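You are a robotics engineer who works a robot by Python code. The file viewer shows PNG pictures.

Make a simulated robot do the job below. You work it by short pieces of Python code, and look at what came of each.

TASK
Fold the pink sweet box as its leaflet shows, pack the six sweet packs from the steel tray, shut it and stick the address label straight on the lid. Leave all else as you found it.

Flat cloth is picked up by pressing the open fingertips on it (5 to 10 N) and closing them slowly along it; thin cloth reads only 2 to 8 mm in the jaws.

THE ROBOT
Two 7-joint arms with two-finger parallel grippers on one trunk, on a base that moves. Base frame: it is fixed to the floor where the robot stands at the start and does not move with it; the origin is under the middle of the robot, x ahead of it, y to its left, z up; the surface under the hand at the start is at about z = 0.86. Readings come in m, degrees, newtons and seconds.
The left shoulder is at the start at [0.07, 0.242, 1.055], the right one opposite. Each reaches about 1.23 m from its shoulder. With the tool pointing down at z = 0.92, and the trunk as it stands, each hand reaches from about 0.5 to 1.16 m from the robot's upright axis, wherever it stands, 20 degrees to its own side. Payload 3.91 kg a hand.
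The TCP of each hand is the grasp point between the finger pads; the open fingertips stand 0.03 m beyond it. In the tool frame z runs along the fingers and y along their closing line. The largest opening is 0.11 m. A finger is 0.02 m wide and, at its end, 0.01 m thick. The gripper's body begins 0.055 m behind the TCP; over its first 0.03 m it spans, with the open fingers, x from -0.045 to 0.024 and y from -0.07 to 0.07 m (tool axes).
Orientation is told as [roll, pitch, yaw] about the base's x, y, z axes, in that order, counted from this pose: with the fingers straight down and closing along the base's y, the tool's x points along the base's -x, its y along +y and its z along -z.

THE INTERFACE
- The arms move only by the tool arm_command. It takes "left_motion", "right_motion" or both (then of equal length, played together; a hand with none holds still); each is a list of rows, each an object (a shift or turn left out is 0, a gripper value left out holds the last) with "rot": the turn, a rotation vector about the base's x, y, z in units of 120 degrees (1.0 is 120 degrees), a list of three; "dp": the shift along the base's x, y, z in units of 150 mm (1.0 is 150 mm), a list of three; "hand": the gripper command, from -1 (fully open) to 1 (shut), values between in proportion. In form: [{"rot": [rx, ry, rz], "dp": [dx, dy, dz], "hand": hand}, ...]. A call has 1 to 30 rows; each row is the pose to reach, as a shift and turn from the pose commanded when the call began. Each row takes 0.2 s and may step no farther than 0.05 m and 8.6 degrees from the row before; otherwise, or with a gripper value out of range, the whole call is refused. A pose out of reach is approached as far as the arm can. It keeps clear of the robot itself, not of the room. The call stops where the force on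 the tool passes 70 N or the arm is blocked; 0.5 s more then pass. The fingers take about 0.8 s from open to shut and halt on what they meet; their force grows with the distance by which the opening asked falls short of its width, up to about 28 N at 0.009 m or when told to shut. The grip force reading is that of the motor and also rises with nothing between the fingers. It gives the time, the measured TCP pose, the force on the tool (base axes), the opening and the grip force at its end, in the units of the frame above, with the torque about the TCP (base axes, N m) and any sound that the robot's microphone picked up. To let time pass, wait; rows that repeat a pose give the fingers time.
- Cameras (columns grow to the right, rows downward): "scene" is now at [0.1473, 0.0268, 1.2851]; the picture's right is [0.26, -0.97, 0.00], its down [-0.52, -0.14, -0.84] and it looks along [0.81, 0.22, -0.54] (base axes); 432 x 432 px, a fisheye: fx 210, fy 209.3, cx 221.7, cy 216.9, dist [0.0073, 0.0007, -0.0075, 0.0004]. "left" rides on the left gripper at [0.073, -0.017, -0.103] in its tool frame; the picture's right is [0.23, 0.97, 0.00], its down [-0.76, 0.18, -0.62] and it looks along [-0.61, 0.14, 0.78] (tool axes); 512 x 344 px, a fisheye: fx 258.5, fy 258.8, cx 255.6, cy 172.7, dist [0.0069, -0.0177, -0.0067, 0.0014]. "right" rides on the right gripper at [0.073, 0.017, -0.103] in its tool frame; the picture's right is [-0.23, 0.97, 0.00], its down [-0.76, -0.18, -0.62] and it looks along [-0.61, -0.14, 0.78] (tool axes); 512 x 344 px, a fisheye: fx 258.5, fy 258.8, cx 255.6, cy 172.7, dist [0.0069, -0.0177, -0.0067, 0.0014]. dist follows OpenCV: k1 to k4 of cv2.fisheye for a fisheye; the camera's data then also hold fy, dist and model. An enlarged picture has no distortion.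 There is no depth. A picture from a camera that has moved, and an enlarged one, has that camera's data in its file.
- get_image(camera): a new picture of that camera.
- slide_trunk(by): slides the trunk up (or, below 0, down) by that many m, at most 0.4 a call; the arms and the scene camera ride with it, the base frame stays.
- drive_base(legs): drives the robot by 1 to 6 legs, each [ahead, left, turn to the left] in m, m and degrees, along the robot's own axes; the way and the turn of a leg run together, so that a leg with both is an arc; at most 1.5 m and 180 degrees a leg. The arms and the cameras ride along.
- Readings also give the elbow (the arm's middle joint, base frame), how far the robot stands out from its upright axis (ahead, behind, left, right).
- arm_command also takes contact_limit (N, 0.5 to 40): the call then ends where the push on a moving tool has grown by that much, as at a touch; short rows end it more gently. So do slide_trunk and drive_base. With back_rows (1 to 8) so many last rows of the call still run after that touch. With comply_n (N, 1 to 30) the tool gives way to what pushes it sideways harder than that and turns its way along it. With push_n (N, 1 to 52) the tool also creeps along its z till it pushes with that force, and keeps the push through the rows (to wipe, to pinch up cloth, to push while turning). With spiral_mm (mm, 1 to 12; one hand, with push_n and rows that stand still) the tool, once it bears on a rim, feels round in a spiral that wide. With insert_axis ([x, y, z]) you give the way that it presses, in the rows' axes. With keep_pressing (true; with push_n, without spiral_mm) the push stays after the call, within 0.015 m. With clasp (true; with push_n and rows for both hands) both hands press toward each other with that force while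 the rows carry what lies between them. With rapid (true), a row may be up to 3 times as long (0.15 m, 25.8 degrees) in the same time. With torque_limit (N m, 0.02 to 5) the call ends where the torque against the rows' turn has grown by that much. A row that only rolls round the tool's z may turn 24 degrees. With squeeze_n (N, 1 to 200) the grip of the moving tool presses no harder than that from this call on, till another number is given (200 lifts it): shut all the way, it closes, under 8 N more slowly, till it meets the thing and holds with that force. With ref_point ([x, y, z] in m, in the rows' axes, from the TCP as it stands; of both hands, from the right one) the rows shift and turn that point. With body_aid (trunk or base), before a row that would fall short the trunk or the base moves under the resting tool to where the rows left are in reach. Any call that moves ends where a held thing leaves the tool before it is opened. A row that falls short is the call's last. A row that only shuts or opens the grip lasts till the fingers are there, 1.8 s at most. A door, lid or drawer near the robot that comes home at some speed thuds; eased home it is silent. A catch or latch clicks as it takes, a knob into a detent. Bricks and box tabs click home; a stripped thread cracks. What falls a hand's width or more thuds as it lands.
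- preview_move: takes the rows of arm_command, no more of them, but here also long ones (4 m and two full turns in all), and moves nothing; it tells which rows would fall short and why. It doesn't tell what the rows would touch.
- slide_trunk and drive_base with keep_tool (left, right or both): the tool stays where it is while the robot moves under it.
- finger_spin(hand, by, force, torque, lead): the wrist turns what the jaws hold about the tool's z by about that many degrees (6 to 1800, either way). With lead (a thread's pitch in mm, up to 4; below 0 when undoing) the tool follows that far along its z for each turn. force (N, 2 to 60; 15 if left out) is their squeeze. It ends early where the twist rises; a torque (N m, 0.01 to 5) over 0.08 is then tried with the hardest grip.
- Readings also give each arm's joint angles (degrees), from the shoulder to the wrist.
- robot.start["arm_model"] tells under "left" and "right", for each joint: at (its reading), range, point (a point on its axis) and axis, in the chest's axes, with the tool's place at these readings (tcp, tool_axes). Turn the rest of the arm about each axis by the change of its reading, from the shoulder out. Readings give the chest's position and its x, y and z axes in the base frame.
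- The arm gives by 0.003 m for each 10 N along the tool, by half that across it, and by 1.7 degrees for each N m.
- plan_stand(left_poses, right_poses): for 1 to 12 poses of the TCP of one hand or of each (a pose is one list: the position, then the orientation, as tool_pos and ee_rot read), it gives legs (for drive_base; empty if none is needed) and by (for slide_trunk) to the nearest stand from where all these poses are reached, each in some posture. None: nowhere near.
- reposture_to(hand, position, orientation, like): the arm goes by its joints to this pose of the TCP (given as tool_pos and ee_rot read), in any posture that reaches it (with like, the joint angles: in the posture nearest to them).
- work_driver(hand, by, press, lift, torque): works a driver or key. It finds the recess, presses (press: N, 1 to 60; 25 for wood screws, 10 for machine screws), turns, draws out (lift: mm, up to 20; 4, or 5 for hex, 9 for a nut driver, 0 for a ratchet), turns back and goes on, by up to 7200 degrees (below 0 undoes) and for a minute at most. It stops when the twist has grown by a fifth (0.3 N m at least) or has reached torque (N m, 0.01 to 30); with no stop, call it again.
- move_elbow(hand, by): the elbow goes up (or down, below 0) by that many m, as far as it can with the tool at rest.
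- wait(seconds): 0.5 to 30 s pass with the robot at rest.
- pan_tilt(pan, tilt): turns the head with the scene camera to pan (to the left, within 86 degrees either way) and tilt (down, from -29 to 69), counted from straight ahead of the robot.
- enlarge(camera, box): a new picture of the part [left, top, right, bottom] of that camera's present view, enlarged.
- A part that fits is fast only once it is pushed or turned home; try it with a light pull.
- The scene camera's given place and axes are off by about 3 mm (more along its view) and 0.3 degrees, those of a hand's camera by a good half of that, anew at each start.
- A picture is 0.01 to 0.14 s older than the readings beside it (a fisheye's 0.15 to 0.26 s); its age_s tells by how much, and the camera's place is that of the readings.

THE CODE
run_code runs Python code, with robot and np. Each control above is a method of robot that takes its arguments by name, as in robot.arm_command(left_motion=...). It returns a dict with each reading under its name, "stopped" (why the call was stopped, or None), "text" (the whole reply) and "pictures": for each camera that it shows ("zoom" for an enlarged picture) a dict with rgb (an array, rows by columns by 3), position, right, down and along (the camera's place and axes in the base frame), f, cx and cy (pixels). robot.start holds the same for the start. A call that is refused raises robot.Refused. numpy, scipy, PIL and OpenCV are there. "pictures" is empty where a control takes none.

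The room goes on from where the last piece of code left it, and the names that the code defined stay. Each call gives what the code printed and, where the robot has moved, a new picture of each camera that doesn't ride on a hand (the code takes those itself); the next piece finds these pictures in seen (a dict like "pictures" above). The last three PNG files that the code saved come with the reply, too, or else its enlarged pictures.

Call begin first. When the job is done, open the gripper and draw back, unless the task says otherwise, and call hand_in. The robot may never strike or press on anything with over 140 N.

Request:
begin()

```text
The code runs in /workdir/runs/start0.
clock: 0.0
left_tool_pos: [0.5783, 0.541, 1.1616]
left_ee_rot: [0.0, 0.1, 0.0]
left_contact_force: [0.3, 0.9, 0.2]
left_ft_torque: [0.03, -0.01, -0.02]
left_width: 0.1098
left_grip_force: 0.2
left_joint angles: [124.1, 79.2, -93.0, 110.7, 107.6, -115.6, 35.4]
left_elbow: [0.1867, 0.7695, 1.1317]
right_tool_pos: [0.7351, -0.0747, 1.1081]
right_ee_rot: [-0.1, 0.1, 0.1]
right_contact_force: [0.4, 0.2, 0.3]
right_ft_torque: [-0.02, 0.01, -0.04]
right_width: 0.1098
right_grip_force: 0.2
right_joint angles: [91.8, 31.1, -64.6, 100.9, -83.4, 115.3, -108.4]
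right_elbow: [0.5502, -0.4952, 1.0868]
trunk travel left (down, up): [-0.5, 0.44]
robot x, y, heading: [-0.0019, -0.0011, 0.1]
stands out: [0.794, 0.27, 0.852, 0.583]
chest position: [0.0085, 0.0032, 1.0539]
chest axes: [[1.0, 0.0, -0.0084], [0.0, 1.0, -0.0029], [0.0084, 0.0029, 1.0]]
head pan, tilt: [14.9, 32.1]
at 0 s; pictures: scene
```

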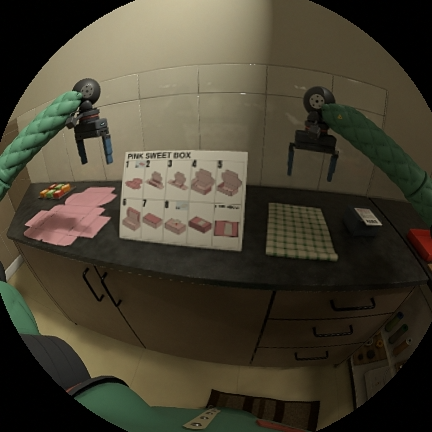

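```python
from PIL import Image
import cv2
def save(p,name,scale=1):
    im=Image.fromarray(np.asarray(p['rgb']).astype('uint8'))
    if scale!=1: im=im.resize((int(im.width*scale),int(im.height*scale)),Image.LANCZOS)
    im.save(name)
for i,b in enumerate([[115,140,255,260],[10,160,130,260],[320,180,430,270]]):
    r=robot.enlarge(camera='scene',box=b)
    p=r['pictures']['zoom']; print(p['rgb'].shape,{k:v for k,v in p.items() if k!='rgb'})
    save(p,f'z{i}.png')
print(robot.start.keys())
```

```text
(432, 432, 3) {'position': array([0.1473, 0.0268, 1.2851]), 'right': array([ 2.574e-01, -9.663e-01,  7.000e-04]), 'down': array([-0.5212, -0.1394, -0.842 ]), 'along': array([ 0.8137,  0.2164, -0.5396]), 'f': 573.7, 'cx': 335.7, 'cy': 271.7, 'age_s': 0.203}
(432, 432, 3) {'position': array([0.1473, 0.0268, 1.2851]), 'right': array([ 2.574e-01, -9.663e-01,  7.000e-04]), 'down': array([-0.5212, -0.1394, -0.842 ]), 'along': array([ 0.8137,  0.2164, -0.5396]), 'f': 361.4, 'cx': 600.4, 'cy': 236.7, 'age_s': 0.203}
(432, 432, 3) {'position': array([0.1473, 0.0268, 1.2851]), 'right': array([ 2.574e-01, -9.663e-01,  7.000e-04]), 'down': array([-0.5212, -0.1394, -0.842 ]), 'along': array([ 0.8137,  0.2164, -0.5396]), 'f': 398.1, 'cx': -201.4, 'cy': 189.9, 'age_s': 0.203}
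dict_keys(['stopped', 'text', 'clock', 'left_tool_pos', 'left_ee_rot', 'left_contact_force', 'left_ft_torque', 'left_width', 'left_grip_force', 'left_joint angles', 'left_elbow', 'right_tool_pos', 'right_ee_rot', 'right_contact_force', 'right_ft_torque', 'right_width', 'right_grip_force', 'right_joint angles', 'right_elbow', 'trunk travel left (down, up)', 'robot x, y, heading', 'stands out', 'chest position', 'chest axes', 'head pan, tilt', 'pictures', 'arm_model'])
at 0 s; pictures: z0.png, z1.png, z2.png
```

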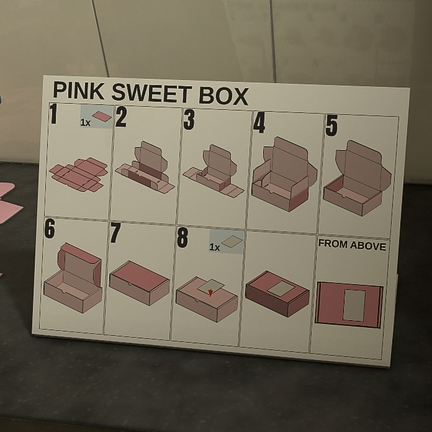

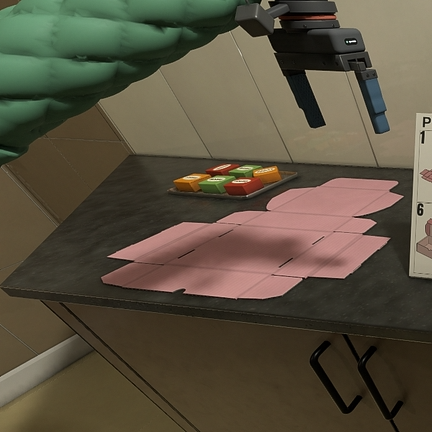

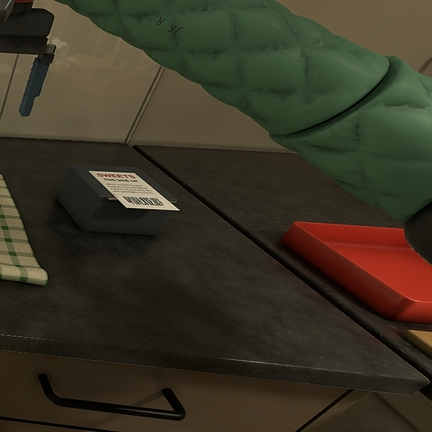

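```python
ims=[]
for i,b in enumerate([[122,158,168,204],[165,158,211,204],[200,158,246,204],[120,196,166,242],[162,198,208,244],[198,200,246,248]]):
    r=robot.enlarge(camera='scene',box=b)
    ims.append(r['pictures']['zoom']['rgb'])
Image.fromarray(np.hstack(ims[:3])).save('a.png')
Image.fromarray(np.hstack(ims[3:])).save('b.png')
print(robot.start['arm_model'])
```

```text
{'left': {'at': [124.06, 79.16, -92.97, 110.72, 107.59, -115.61, 35.39], 'range': [[-66.0, 170.0], [-23.0, 147.0], [-147.0, 147.0], [2.0, 144.0], [-164.0, 164.0], [-115.0, 115.0], [-172.0, 172.0]], 'point': [[0.0611, 0.1528, 0.0017], [0.0611, 0.2394, 0.002], [0.0862, 0.3987, 0.0197], [0.176, 0.7634, 0.0803], [0.3087, 0.7112, 0.1613], [0.5559, 0.5331, 0.311], [0.5567, 0.5334, 0.256]], 'axis': [[0.0, -1.0, -0.0029], [-0.5671, -0.0024, 0.8237], [-0.1549, -0.9818, -0.1096], [0.5245, 0.0122, -0.8514], [-0.7282, 0.5245, -0.4411], [-0.579, -0.8152, -0.0135], [-0.0159, -0.0053, 0.9999]], 'slides': [False, False, False, False, False, False, False], 'tcp': [0.5589, 0.5341, 0.121], 'tool_axes': [[-0.9999, -0.0001, -0.0159], [-0.0001, 1.0, 0.0053], [0.0159, 0.0053, -0.9999]]}, 'right': {'at': [91.79, 31.1, -64.58, 100.92, -83.4, 115.27, -108.42], 'range': [[-66.0, 170.0], [-23.0, 147.0], [-147.0, 147.0], [2.0, 144.0], [-164.0, 164.0], [-115.0, 115.0], [-172.0, 172.0]], 'point': [[0.0611, -0.159, 0.0008], [0.0611, -0.2456, 0.0005], [0.1999, -0.3294, 0.0058], [0.5405, -0.4963, 0.0348], [0.6194, -0.3729, 0.1087], [0.7141, -0.0824, 0.2565], [0.715, -0.0821, 0.2015]], 'axis': [[0.0, -1.0, -0.0029], [0.0397, 0.0029, -0.9992], [0.8556, -0.5165, 0.0325], [-0.2574, -0.3701, 0.8926], [0.2789, 0.856, 0.4353], [-0.9486, 0.3161, -0.0137], [0.016, 0.0046, -0.9999]], 'slides': [False, False, False, False, False, False, False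], 'tcp': [0.7171, -0.0815, 0.0665], 'tool_axes': [[-0.9999, 0.0, -0.016], [0.0, 1.0, 0.0046], [0.016, 0.0046, -0.9999]]}}
at 0 s; pictures: a.png, b.png
```

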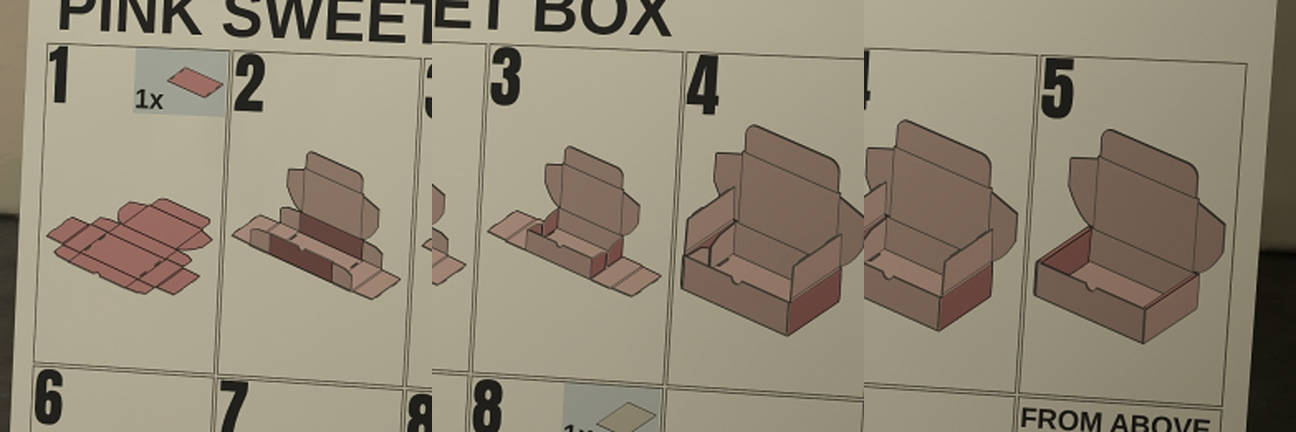

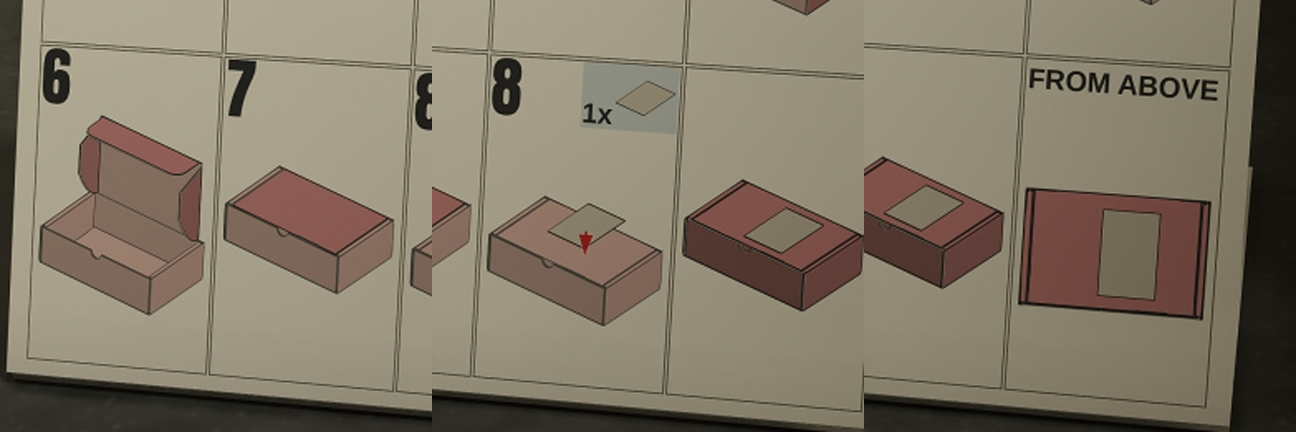

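```python
from scipy.spatial.transform import Rotation as Rot
import time
DIST={'scene':[0.0073,0.0007,-0.0075,0.0004],'hand':[0.0069,-0.0177,-0.0067,0.0014]}
def ray(p,u,v):
    f=p['f']; fy=p.get('fy',f)
    x=(u-p['cx'])/f; y=(v-p['cy'])/fy
    if 'dist' in p and p['dist'] is not None:
        k=p['dist']; td=np.hypot(x,y); t=td
        for _ in range(20):
            t=td/(1+k[0]*t**2+k[1]*t**4+k[2]*t**6+k[3]*t**8)
        s=np.sin(t)/td if td>1e-9 else 1
        d=np.array([x*s,y*s,np.cos(t)])
    else: d=np.array([x,y,1.])
    d=d[0]*np.array(p['right'])+d[1]*np.array(p['down'])+d[2]*np.array(p['along'])
    return d/np.linalg.norm(d)
def onz(p,u,v,z):
    d=ray(p,u,v); o=np.array(p['position']); return o+d*(z-o[2])/d[2]
def proj(p,P):
    P=np.asarray(P,float); sh=P.shape[:-1]; P=P.reshape(-1,3)-np.array(p['position'])
    x=P@np.array(p['right']); y=P@np.array(p['down']); z=P@np.array(p['along'])
    f=p['f']; fy=p.get('fy',f)
    if 'dist' in p and p['dist'] is not None:
        k=p['dist']; r=np.hypot(x,y); t=np.arctan2(r,z)
        td=t*(1+k[0]*t**2+k[1]*t**4+k[2]*t**6+k[3]*t**8)
        s=td/np.maximum(r,1e-9)
        uv=np.stack([p['cx']+f*x*s,p['cy']+fy*y*s],-1)
    else: uv=np.stack([p['cx']+f*x/z,p['cy']+fy*y/z],-1)
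    return uv.reshape(sh+(2,))
def tri(obs):
    A=np.zeros((3,3));b=np.zeros(3)
    for p,u,v in obs:
        d=ray(p,u,v);M=np.eye(3)-np.outer(d,d);A+=M;b+=M@np.array(p['position'])
    P=np.linalg.solve(A,b)
    return P,[np.round(proj(p,P)-[u,v],1).tolist() for p,u,v in obs]
def img(cam):
    return robot.get_image(camera=cam)['pictures'][cam]
def zoom(cam,box):
    return robot.enlarge(camera=cam,box=[int(b) for b in box])['pictures']['zoom']
L=img('left');R=img('right');S=img('scene')
print({k:v for k,v in L.items() if k!='rgb'})
save(L,'l.png',2);save(R,'r.png',2);save(S,'s.png',2)
for uv in [(25,234),(70,246),(110,217),(115,189),(57,190),(367,215),(30,182),(8,238),(420,285)]:
    print(uv,onz(S,*uv,0.86).round(3))
```

```text
{'position': array([0.5052, 0.5235, 1.2651]), 'right': array([-2.274e-01,  9.738e-01,  3.000e-04]), 'down': array([0.7628, 0.1778, 0.6218]), 'along': array([ 0.6055,  0.1416, -0.7832]), 'f': 258.5, 'cx': 255.6, 'cy': 172.7, 'fy': 258.8, 'dist': array([ 0.0069, -0.0177, -0.0067,  0.0014]), 'model': 'fisheye', 'age_s': 0.162}
(25, 234) [0.414 1.031 0.86 ]
(70, 246) [0.456 0.678 0.86 ]
(110, 217) [0.668 0.643 0.86 ]
(115, 189) [0.909 0.82  0.86 ]
(57, 190) [0.825 1.301 0.86 ]
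(367, 215) [ 0.975 -0.438  0.86 ]
(30, 182) [0.901 1.922 0.86 ]
(8, 238) [0.342 1.137 0.86 ]
(420, 285) [ 0.557 -0.533  0.86 ]
at 0 s; pictures: l.png, r.png, s.png
```

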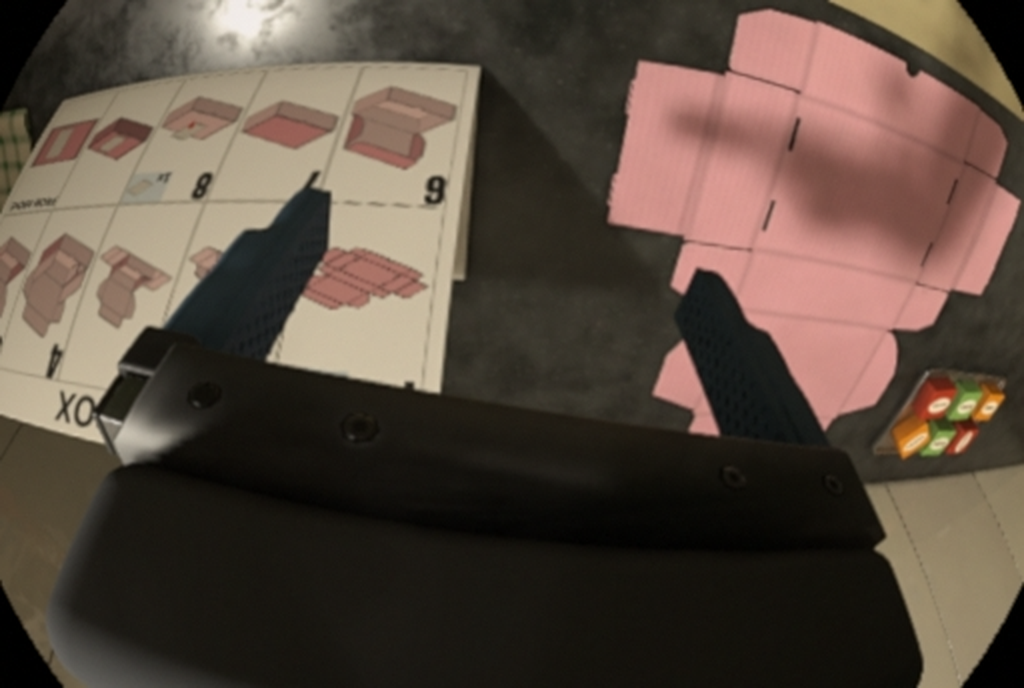

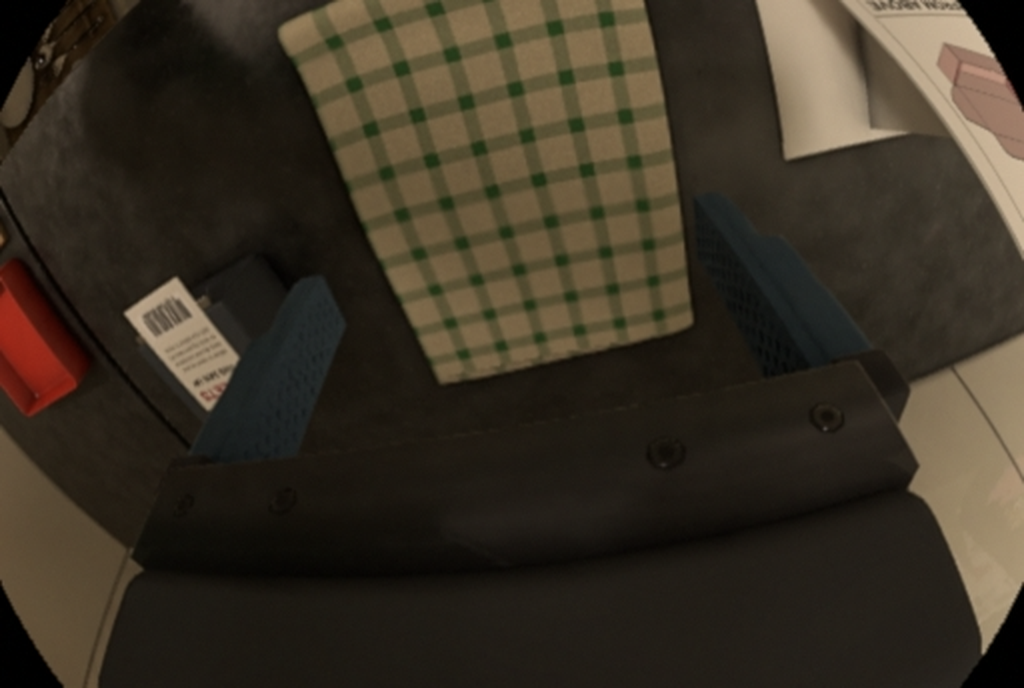

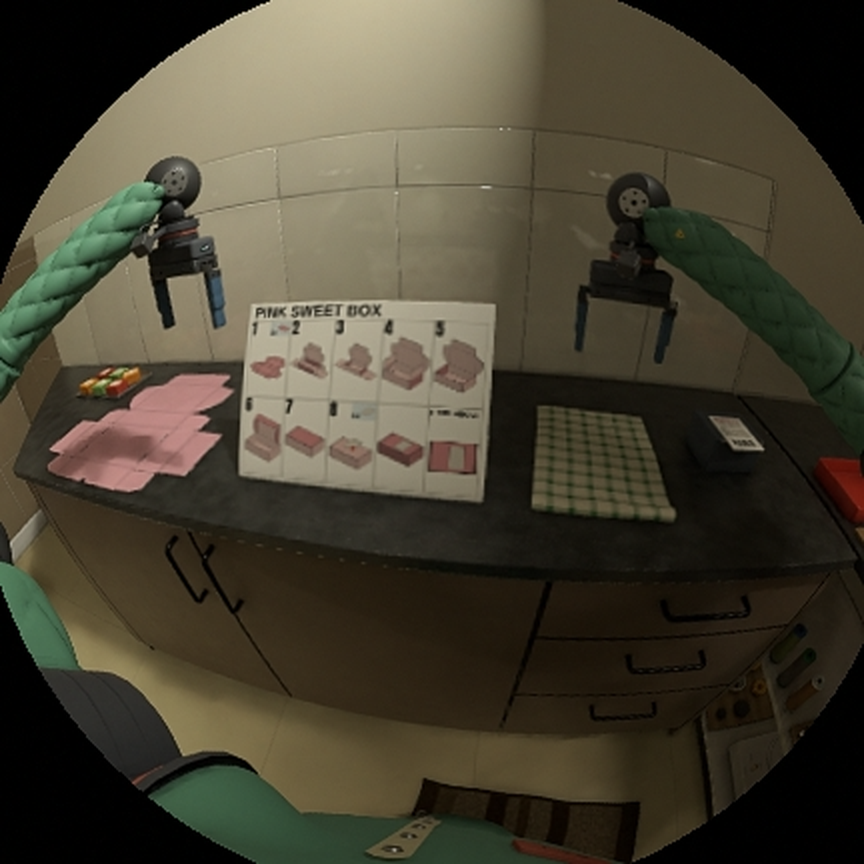

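```python
print(tri([(L,319,31),(S,93,238.5)]))
print(tri([(L,304,110),(S,110.5,217)]))
print(tri([(R,139.5,16),(S,337.5,260)]))
print(tri([(R,346,162),(S,269,203)]))
print(tri([(R,220,191),(S,319,206)]))
r=robot.pan_tilt(pan=65,tilt=35); S1=img('scene'); save(S1,'s1.png',2)
r=robot.pan_tilt(pan=80,tilt=60); S2=img('scene'); save(S2,'s2.png',2)
r=robot.pan_tilt(pan=-55,tilt=45); S3=img('scene'); save(S3,'s3.png',2)
print(r['text'])
```

```text
(array([0.53193874, 0.62799091, 0.85037775]), [[-2.3, 1.5], [-1.1, 0.3]])
(array([0.66899205, 0.64570658, 0.85741351]), [[-1.4, 1.1], [-0.6, 0.4]])
(array([ 0.63648992, -0.21357886,  0.86346269]), [[0.2, -0.1], [0.1, -0.0]])
(array([0.94565031, 0.03275361, 0.86223031]), [[-1.4, -0.4], [-0.5, -0.3]])
(array([ 0.94513626, -0.18731992,  0.88150484]), [[1.2, -0.3], [0.5, -0.0]])
clock: 5.4
left_tool_pos: [0.5785, 0.5411, 1.1614]
left_ee_rot: [-0.1, 0.1, 0.0]
left_contact_force: [-0.3, 0.7, -0.3]
left_ft_torque: [-0.01, 0.01, -0.01]
left_width: 0.1098
left_grip_force: 0.0
left_joint angles: [124.0, 79.1, -93.0, 110.7, 107.6, -115.6, 35.4]
left_elbow: [0.1867, 0.7695, 1.1317]
right_tool_pos: [0.7351, -0.0745, 1.1083]
right_ee_rot: [-0.1, 0.1, 0.1]
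right_contact_force: [-0.9, -0.4, -0.1]
right_ft_torque: [0.02, -0.03, 0.0]
right_width: 0.1098
right_grip_force: 0.0
right_joint angles: [91.8, 31.0, -64.6, 100.9, -83.4, 115.3, -108.4]
right_elbow: [0.5502, -0.4952, 1.0868]
trunk travel left (down, up): [-0.5, 0.44]
robot x, y, heading: [-0.0019, -0.0011, 0.1]
stands out: [0.794, 0.27, 0.852, 0.582]
chest position: [0.0085, 0.0031, 1.0539]
chest axes: [[1.0, 0.0, -0.0084], [0.0, 1.0, -0.0029], [0.0084, 0.0029, 1.0]]
head pan, tilt: [-54.9, 44.9]
at 5 s; pictures: scene, s1.png, s2.png, s3.png
```

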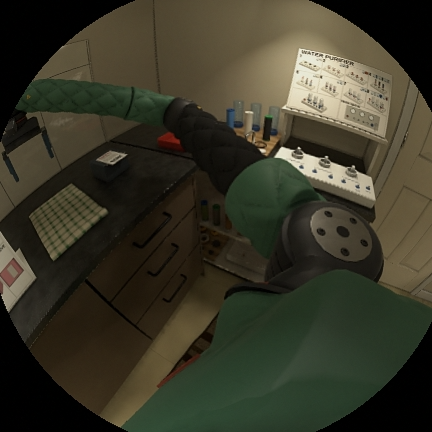

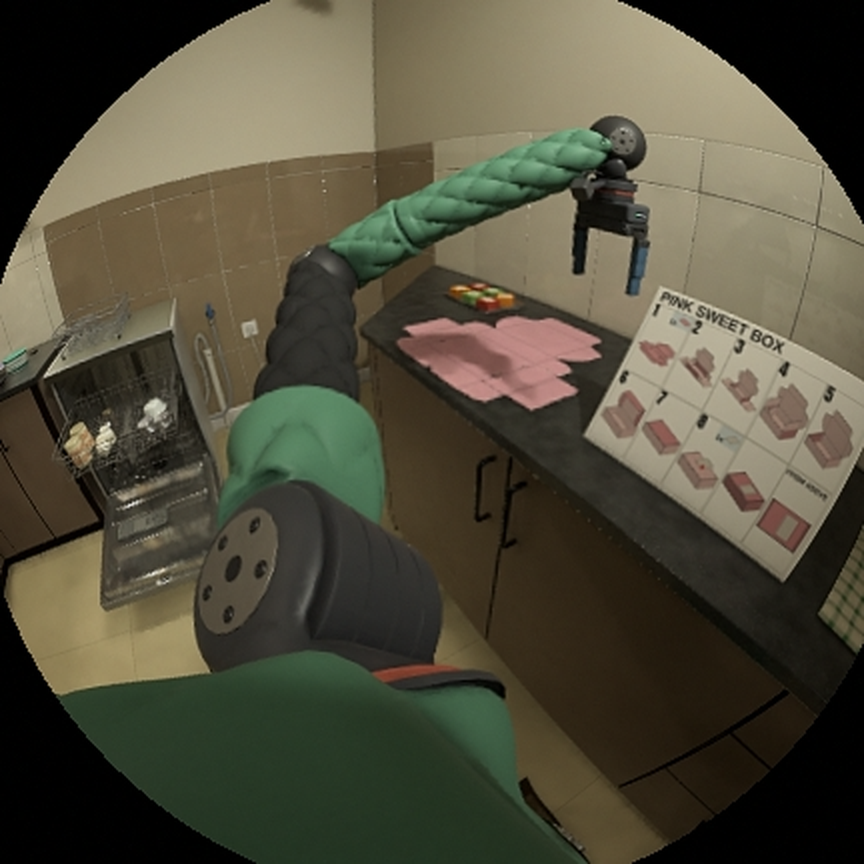

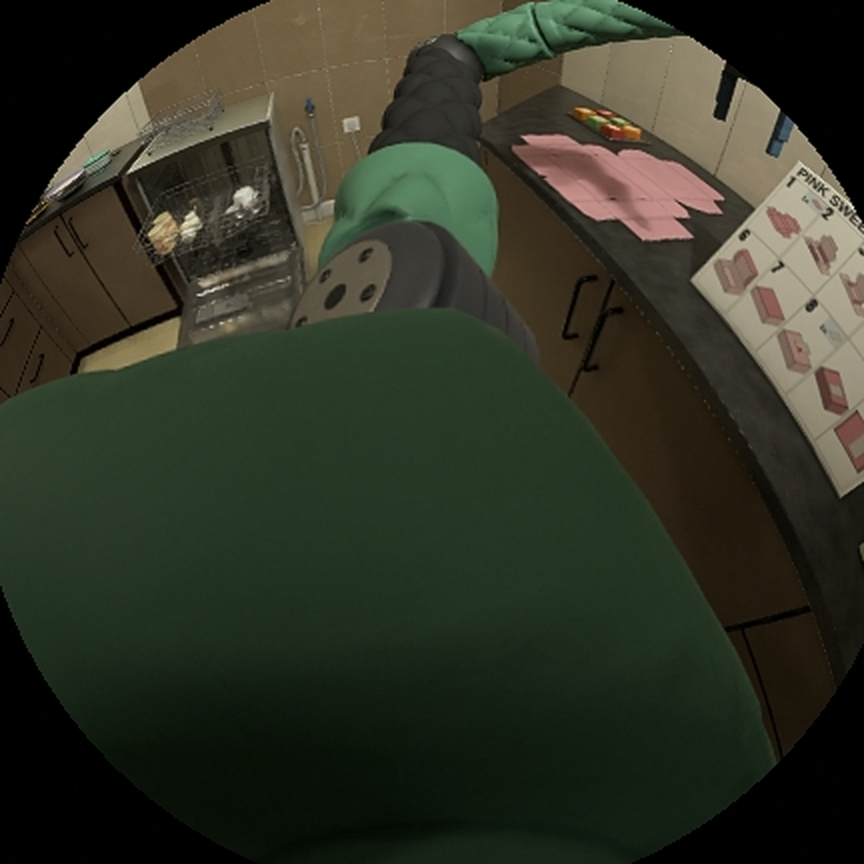

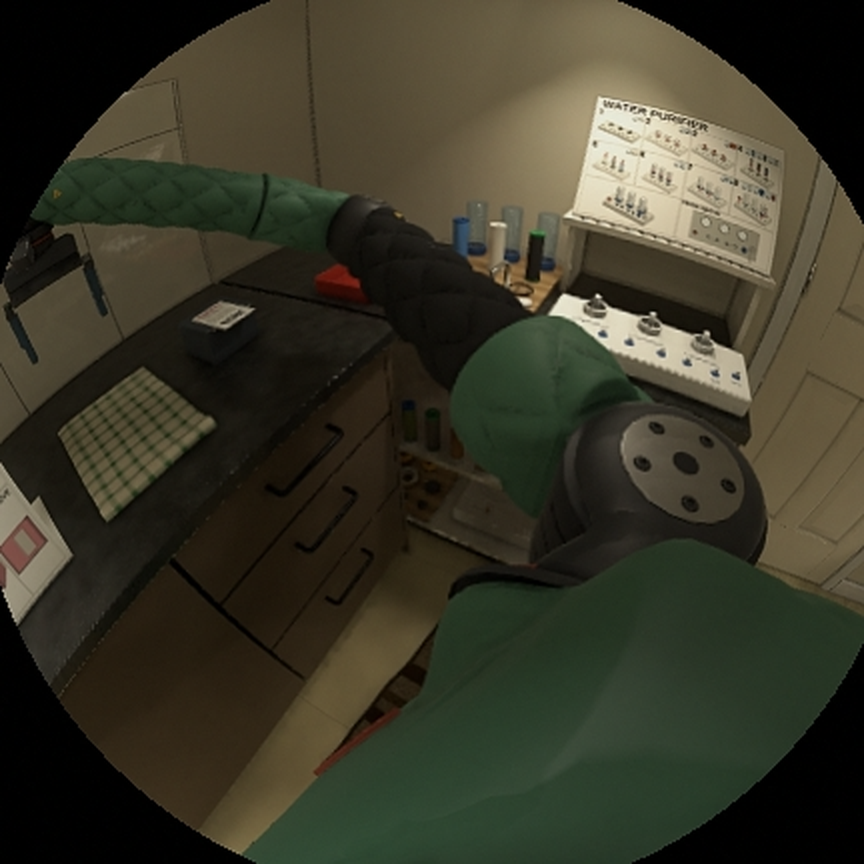

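```python
def ortho(p,x0,x1,y0,y1,z,res=0.002,grid=0.1,M=None,lab=True):
    # top view, x up, y left ; M optional 4x4 local->base
    xs=np.arange(x1,x0,-res); ys=np.arange(y1,y0,-res)
    X,Y=np.meshgrid(xs,ys,indexing='ij'); P=np.stack([X,Y,np.full_like(X,z)],-1)
    if M is not None: P=P@M[:3,:3].T+M[:3,3]
    uv=proj(p,P).astype(np.float32)
    o=cv2.remap(np.asarray(p['rgb']).astype('uint8'),uv[...,0],uv[...,1],cv2.INTER_CUBIC)
    o=np.ascontiguousarray(o)
    if grid:
        ov=o.copy()
        for x in np.arange(np.ceil(x0/grid)*grid,x1,grid):
            r=int(round((x1-x)/res)); cv2.line(ov,(0,r),(o.shape[1],r),(0,255,255),1)
        for y in np.arange(np.ceil(y0/grid)*grid,y1,grid):
            c=int(round((y1-y)/res)); cv2.line(ov,(c,0),(c,o.shape[0]),(0,255,255),1)
        o=cv2.addWeighted(o,0.75,ov,0.25,0)
        if lab:
          for x in np.arange(np.ceil(x0/grid)*grid,x1,grid):
            r=int(round((x1-x)/res)); cv2.putText(o,f'{x:.2f}',(2,r-2),0,0.35,(255,255,0),1)
          for y in np.arange(np.ceil(y0/grid)*grid,y1,grid):
            c=int(round((y1-y)/res)); cv2.putText(o,f'{y:.2f}',(c+2,10),0,0.35,(255,255,0),1)
    return o
Image.fromarray(ortho(S,0.1,1.3,-0.8,1.7,0.86)).save('a.png')
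Image.fromarray(ortho(S1,0.1,1.3,-0.2,1.7,0.86)).save('b.png')
Image.fromarray(ortho(S1,-1.3,1.0,0,3,0.0,res=0.004,grid=0.25)).save('c.png')
```

```text
at 5 s; pictures: a.png, b.png, c.png
```

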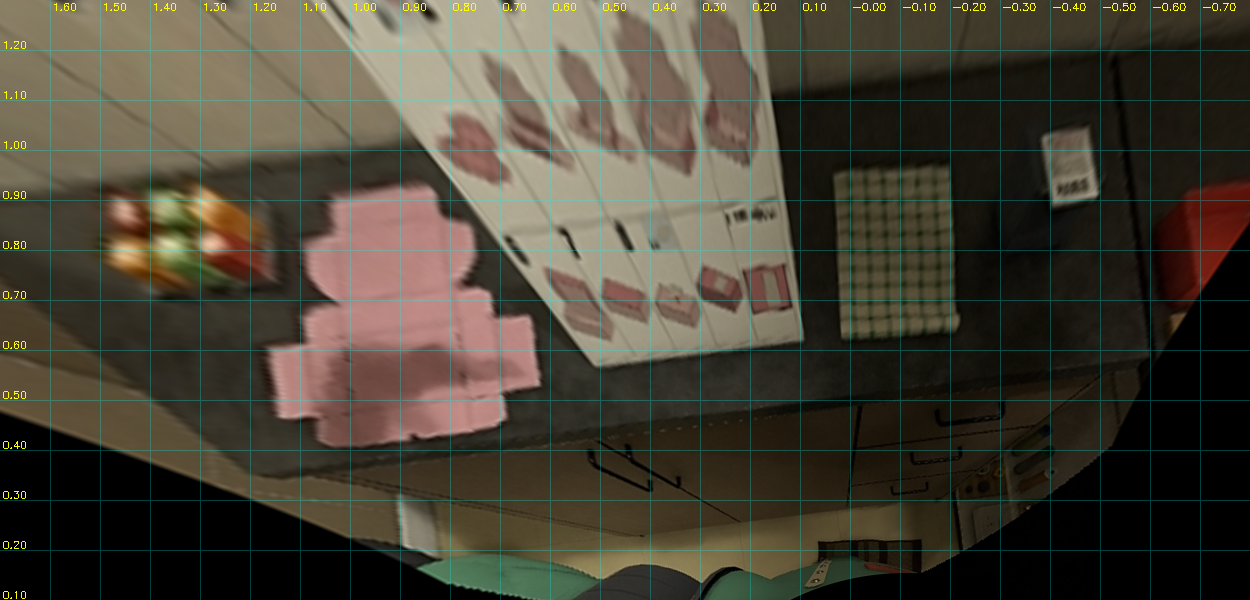

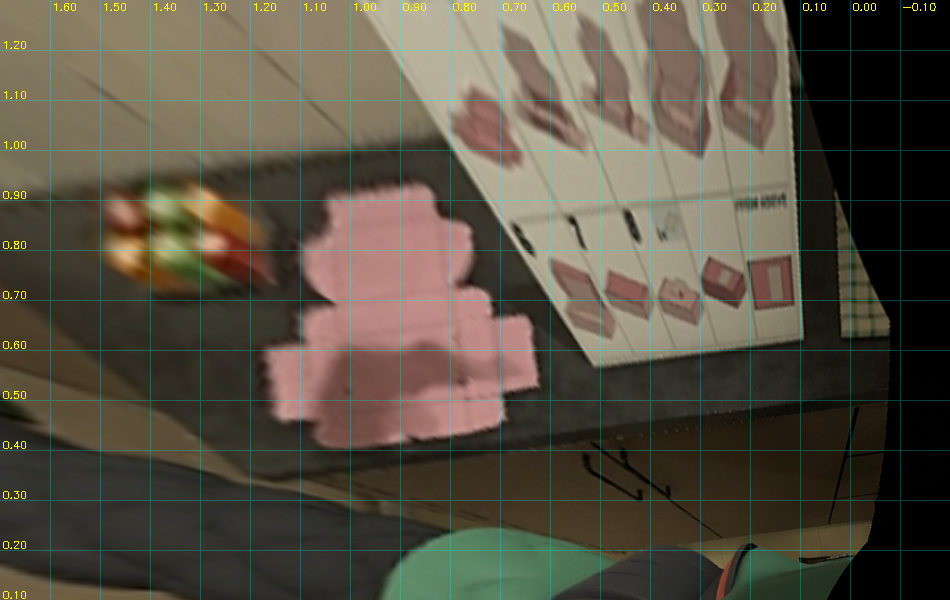

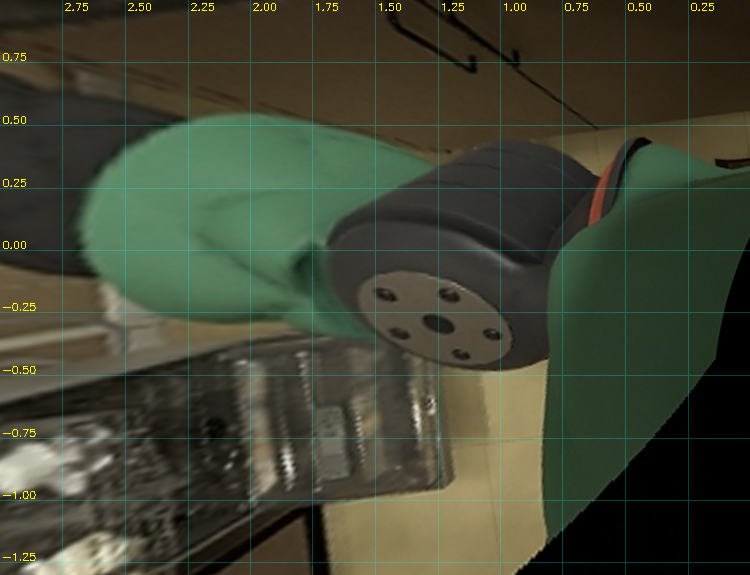

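```python
R0=np.diag([-1.,1,-1])
def rpy2R(e): return Rot.from_euler('xyz',e,degrees=True).as_matrix()@R0
def R2rpy(Rm): return Rot.from_matrix(Rm@R0.T).as_euler('xyz',degrees=True)
ST={'r':robot.start}
def upd(r):
    ST['r']=r; return r
def pose(h):
    r=ST['r']; return np.array(r[h+'_tool_pos'],float),rpy2R(r[h+'_ee_rot'])
def brief(r=None):
    r=r or ST['r']
    for h in ('left','right'):
        print(h[0].upper(),'pos',np.round(r[h+'_tool_pos'],4),'rot',np.round(r[h+'_ee_rot'],1),'F',np.round(r[h+'_contact_force'],1),'w',r[h+'_width'],'g',r[h+'_grip_force'],'J',np.round(r[h+'_joint angles']).astype(int),'elb',np.round(r[h+'_elbow'],2))
    print('base',r['robot x, y, heading'],'chest',np.round(r['chest position'],3),'stopped',r['stopped'],'clock',r['clock'])
    ex=[l for l in r['text'].split('\n') if not any(l.startswith(k) for k in r.keys())]
    if ex: print('EXTRA',ex)
r=upd(robot.slide_trunk(by=0.15)); brief()
r=upd(robot.drive_base(legs=[[-0.05,0.40,7]])); brief()
r=upd(robot.pan_tilt(pan=85,tilt=50)); S1=img('scene'); save(S1,'s1.png',2)
L=img('left'); save(L,'l.png',2)
```

```text
L pos [0.5799 0.5409 1.3102] rot [-0.1  0.2  0. ] F [-0.1  0.   0.3] w 0.1098 g 0.1 J [ 124   79  -92  111  108 -116   36] elb [0.18 0.77 1.28]
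R pos [ 0.7368 -0.0738  1.2564] rot [-0.1  0.2  0.1] F [0.3 0.5 0. ] w 0.1098 g 0.1 J [  92   31  -64  101  -83  115 -108] elb [ 0.55 -0.49  1.24]
base [-0.0019, -0.0011, 0.1] chest [0.01  0.003 1.203] stopped None clock 7.8
L pos [0.4327 1.0182 1.3116] rot [-0.3  0.1  7. ] F [-0.1  0.2  0.4] w 0.1098 g 0.1 J [ 124   79  -92  111  108 -116   36] elb [0.01 1.19 1.28]
R pos [0.6644 0.4264 1.2587] rot [-0.2  0.1  7. ] F [0.2 0.1 0.3] w 0.1098 g 0.0 J [  92   31  -64  101  -83  115 -108] elb [ 0.53 -0.01  1.24]
base [-0.0759, 0.4066, 7.1] chest [-0.066  0.415  1.203] stopped None clock 11.4
at 14 s; pictures: scene, s1.png, l.png
```

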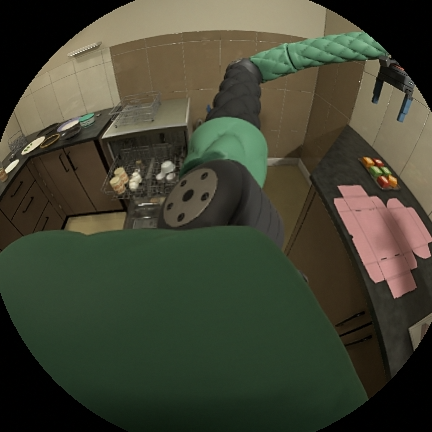

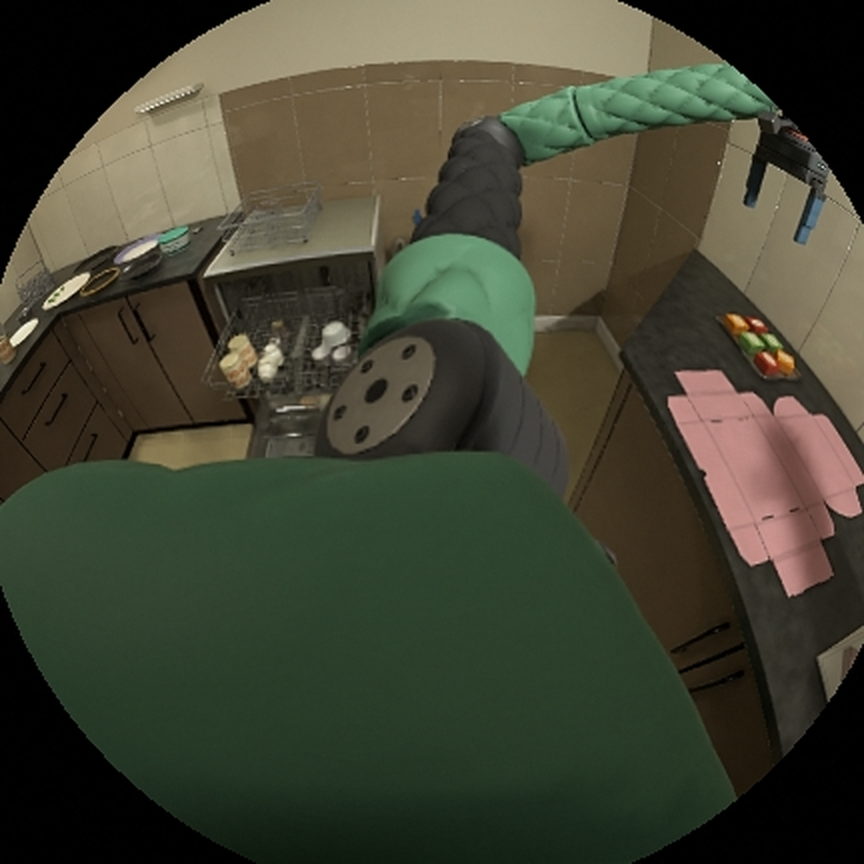

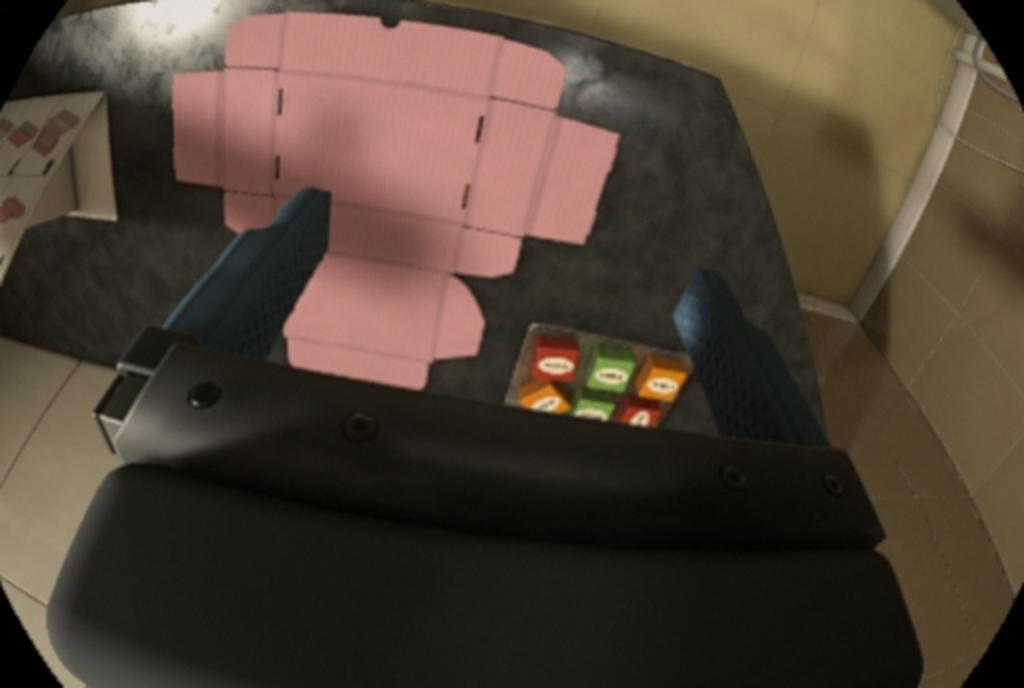

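```python
CMD={}
def sync(h=None):
    for k in ([h] if h else ['left','right']): CMD[k]=pose(k)
sync()
HAND={'left':-1.0,'right':-1.0}
def w2h(w): return float(np.clip(1-2*w/0.11,-1,1))
def interp(p0,Ra,p1,Rb,n):
    rv=Rot.from_matrix(Rb@Ra.T).as_rotvec()
    return [(p0+(p1-p0)*(i+1)/n,Rot.from_rotvec(rv*(i+1)/n).as_matrix()@Ra) for i in range(n)]
def nsteps(p0,Ra,p1,Rb,ds,da):
    return max(1,int(np.ceil(max(np.linalg.norm(p1-p0)/ds,np.degrees(Rot.from_matrix(Rb@Ra.T).magnitude())/da)-1e-6)))
def rows_of(h,seq,hand=None):
    p0,Ra=CMD[h]; rows=[]
    for i,s in enumerate(seq):
        row={'dp':((s[0]-p0)/0.15).tolist(),'rot':(np.degrees(Rot.from_matrix(s[1]@Ra.T).as_rotvec())/120).tolist()}
        if len(s)>2 and s[2] is not None: row['hand']=float(s[2])
        elif hand is not None: row['hand']=float(hand)
        rows.append(row)
    return rows
def play(left=None,right=None,hl=None,hr=None,quiet=True,**kw):
    seqs={k:list(v) for k,v in (('left',left),('right',right)) if v is not None}
    n=max(len(v) for v in seqs.values())
    for k in seqs: seqs[k]+= [seqs[k][-1]]*(n-len(seqs[k]))
    nch=int(np.ceil(n/30)); ch=int(np.ceil(n/nch))
    for i in range(0,n,ch):
        a={k+'_motion':rows_of(k,v[i:i+ch],hl if k=='left' else hr) for k,v in seqs.items()}
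        r=upd(robot.arm_command(**a,**kw))
        if r['stopped']:
            for k in seqs: sync(k)
            print('STOPPED',r['stopped']); return r
        for k,v in seqs.items():
            s=v[i:i+ch][-1]; CMD[k]=(np.array(s[0]),np.array(s[1]))
            if 'push_n' in kw or 'comply_n' in kw: sync(k)
            e=np.linalg.norm(pose(k)[0]-CMD[k][0])
            if e>0.012: print('WARN',k,'off by',round(e,4)); sync(k); return r
    return r
def path(h,wps,ds=0.04,da=7):
    p0,Ra=CMD[h]; seq=[]
    for w in wps:
        p1=p0 if w[0] is None else np.array(w[0],float); Rb=Ra if (len(w)<2 or w[1] is None) else w[1]
        seq+=interp(p0,Ra,p1,Rb,nsteps(p0,Ra,p1,Rb,ds,da)); p0,Ra=p1,Rb
    return seq
def go(h,p=None,Rm=None,hand=None,ds=0.04,da=7,**kw):
    if np.linalg.norm(ST['r'][h+'_contact_force'])<2.0 and not kw.pop('nosync',False): pass
    seq=path(h,[(p,Rm)],ds,da)
    return play(**{h:seq,'h'+h[0]:hand},**kw)
def prev(h,wps):
    seq=[];p0,Ra=CMD[h]
    for w in wps: seq.append((np.array(w[0],float),w[1]))
    r=robot.preview_move(**{h+'_motion':rows_of(h,seq)})
    return r['text']
print(prev('left',[([0.1,1.15,1.35],rpy2R([0,30,40]))]))
```

```text
left hand would fall short: row 1 (row 1: joint 1, 6 at its end (1 is at the shoulder); short by 0.296 m and 36.0 degrees; another posture of the arm reaches the last pose; with body_aid the robot looks for a place from which the rows are in reach)
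at 14 s; pictures: scene
```

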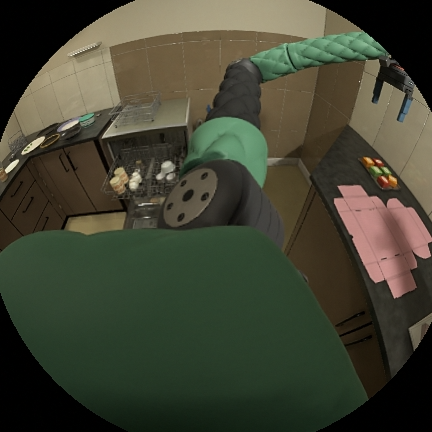

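```python
AM=robot.start['arm_model']
def chest(r=None):
    r=r or ST['r']; return np.array(r['chest position']),np.array(r['chest axes']).T
def fk(h,q,full=False):
    m=AM[h]; Rm=np.eye(3); t=np.zeros(3); pts=[];axs=[]
    for i in range(7):
        a=np.array(m['axis'][i]);a/=np.linalg.norm(a); p=np.array(m['point'][i])
        pts.append(Rm@p+t); axs.append(Rm@a)
        Ri=Rot.from_rotvec(a*np.radians(q[i]-m['at'][i])).as_matrix()
        t=Rm@(p-Ri@p)+t; Rm=Rm@Ri
    P=Rm@np.array(m['tcp'])+t; T=Rm@np.array(m['tool_axes']).T
    return (P,T,np.array(pts),np.array(axs)) if full else (P,T)
cp,cR=chest()
for h in ('left','right'):
    P,T=fk(h,ST['r'][h+'_joint angles']); print(cR@P+cp,R2rpy(cR@T),pose(h)[0])
print(prev('left',[(CMD['left'][0],rpy2R([0,0,130]))]))
r=go('left',None,rpy2R([0,0,130]),da=8); brief()
L=img('left'); save(L,'l.png',2)
Image.fromarray(ortho(L,-1.3,0.7,0.3,2.3,0.17,res=0.003,grid=0.2)).save('c.png')
```

```text
[0.42252477 1.0109766  1.31935336] [ 0.10947662 -0.46527729  6.97363646] [0.4338 1.0176 1.3111]
[0.65442874 0.41817155 1.2653753 ] [ 0.04579406 -0.38576047  6.96923897] [0.6631 0.4237 1.259 ]
every row is in reach
L pos [0.4308 1.0158 1.3138] rot [  0.5  -0.2 129.9] F [-0.4  0.3 -1.1] w 0.1098 g 0.2 J [ 127   79  -96  111  108 -116  158] elb [0.01 1.19 1.28]
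R pos [0.663  0.4236 1.2591] rot [-0.1  0.1  7. ] F [ 0.6 -0.2  0.9] w 0.1098 g 0.2 J [  92   31  -64  101  -83  115 -108] elb [ 0.53 -0.01  1.23]
base [-0.0759, 0.4063, 7.1] chest [-0.067  0.412  1.204] stopped None clock 18.3
at 18 s; pictures: scene, l.png, c.png
```

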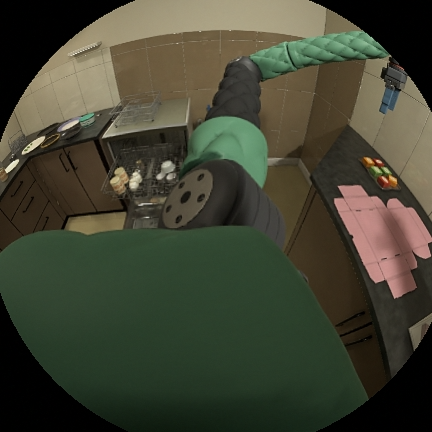

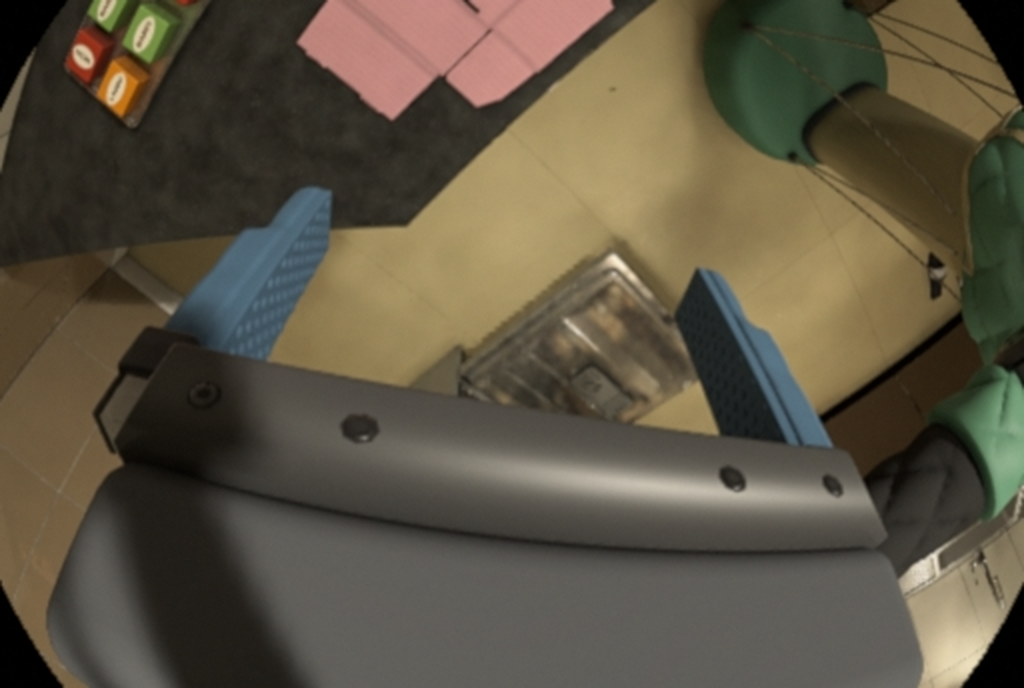

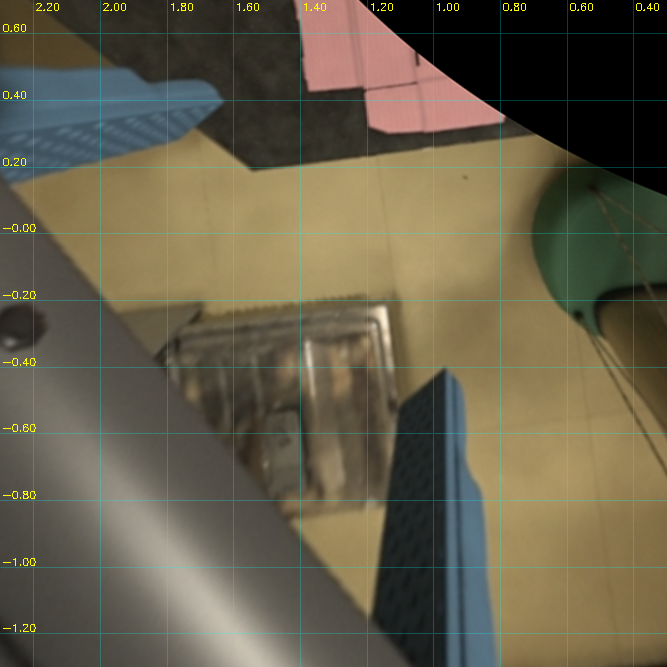

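```python
r=go('left',None,rpy2R([0,0,7]),da=8)
def drive_to(x,y,hd=None,**kw):
    bx,by,bh=ST['r']['robot x, y, heading']; c,s=np.cos(np.radians(bh)),np.sin(np.radians(bh))
    d=np.array([x-bx,y-by]); leg=[c*d[0]+s*d[1],-s*d[0]+c*d[1],0 if hd is None else hd-bh]
    r=upd(robot.drive_base(legs=[[float(v) for v in leg]],**kw)); sync(); return r
r=drive_to(-0.14,0.75); brief()
r=upd(robot.pan_tilt(pan=3,tilt=40)); S=img('scene'); save(S,'s.png',2)
Z=zoom('scene',[120,130,320,300]); save(Z,'z.png',2)
Image.fromarray(ortho(Z,0.3,1.1,0.5,1.5,0.86,res=0.001,grid=0.05)).save('c.png')
```

```text
L pos [0.3599 1.3657 1.3149] rot [ 0.2 -0.1  7.3] F [-0.6  0.  -0.2] w 0.1098 g 0.0 J [ 123   79  -91  111  108 -116   36] elb [-0.06  1.54  1.28]
R pos [0.5974 0.777  1.2576] rot [-0.1  0.2  7.5] F [-0.7  0.4 -0.3] w 0.1098 g 0.0 J [  92   31  -64  101  -83  115 -108] elb [0.47 0.34 1.24]
base [-0.1414, 0.7599, 7.6] chest [-0.131  0.762  1.206] stopped None clock 24.8
at 27 s; pictures: scene, s.png, z.png, c.png
```

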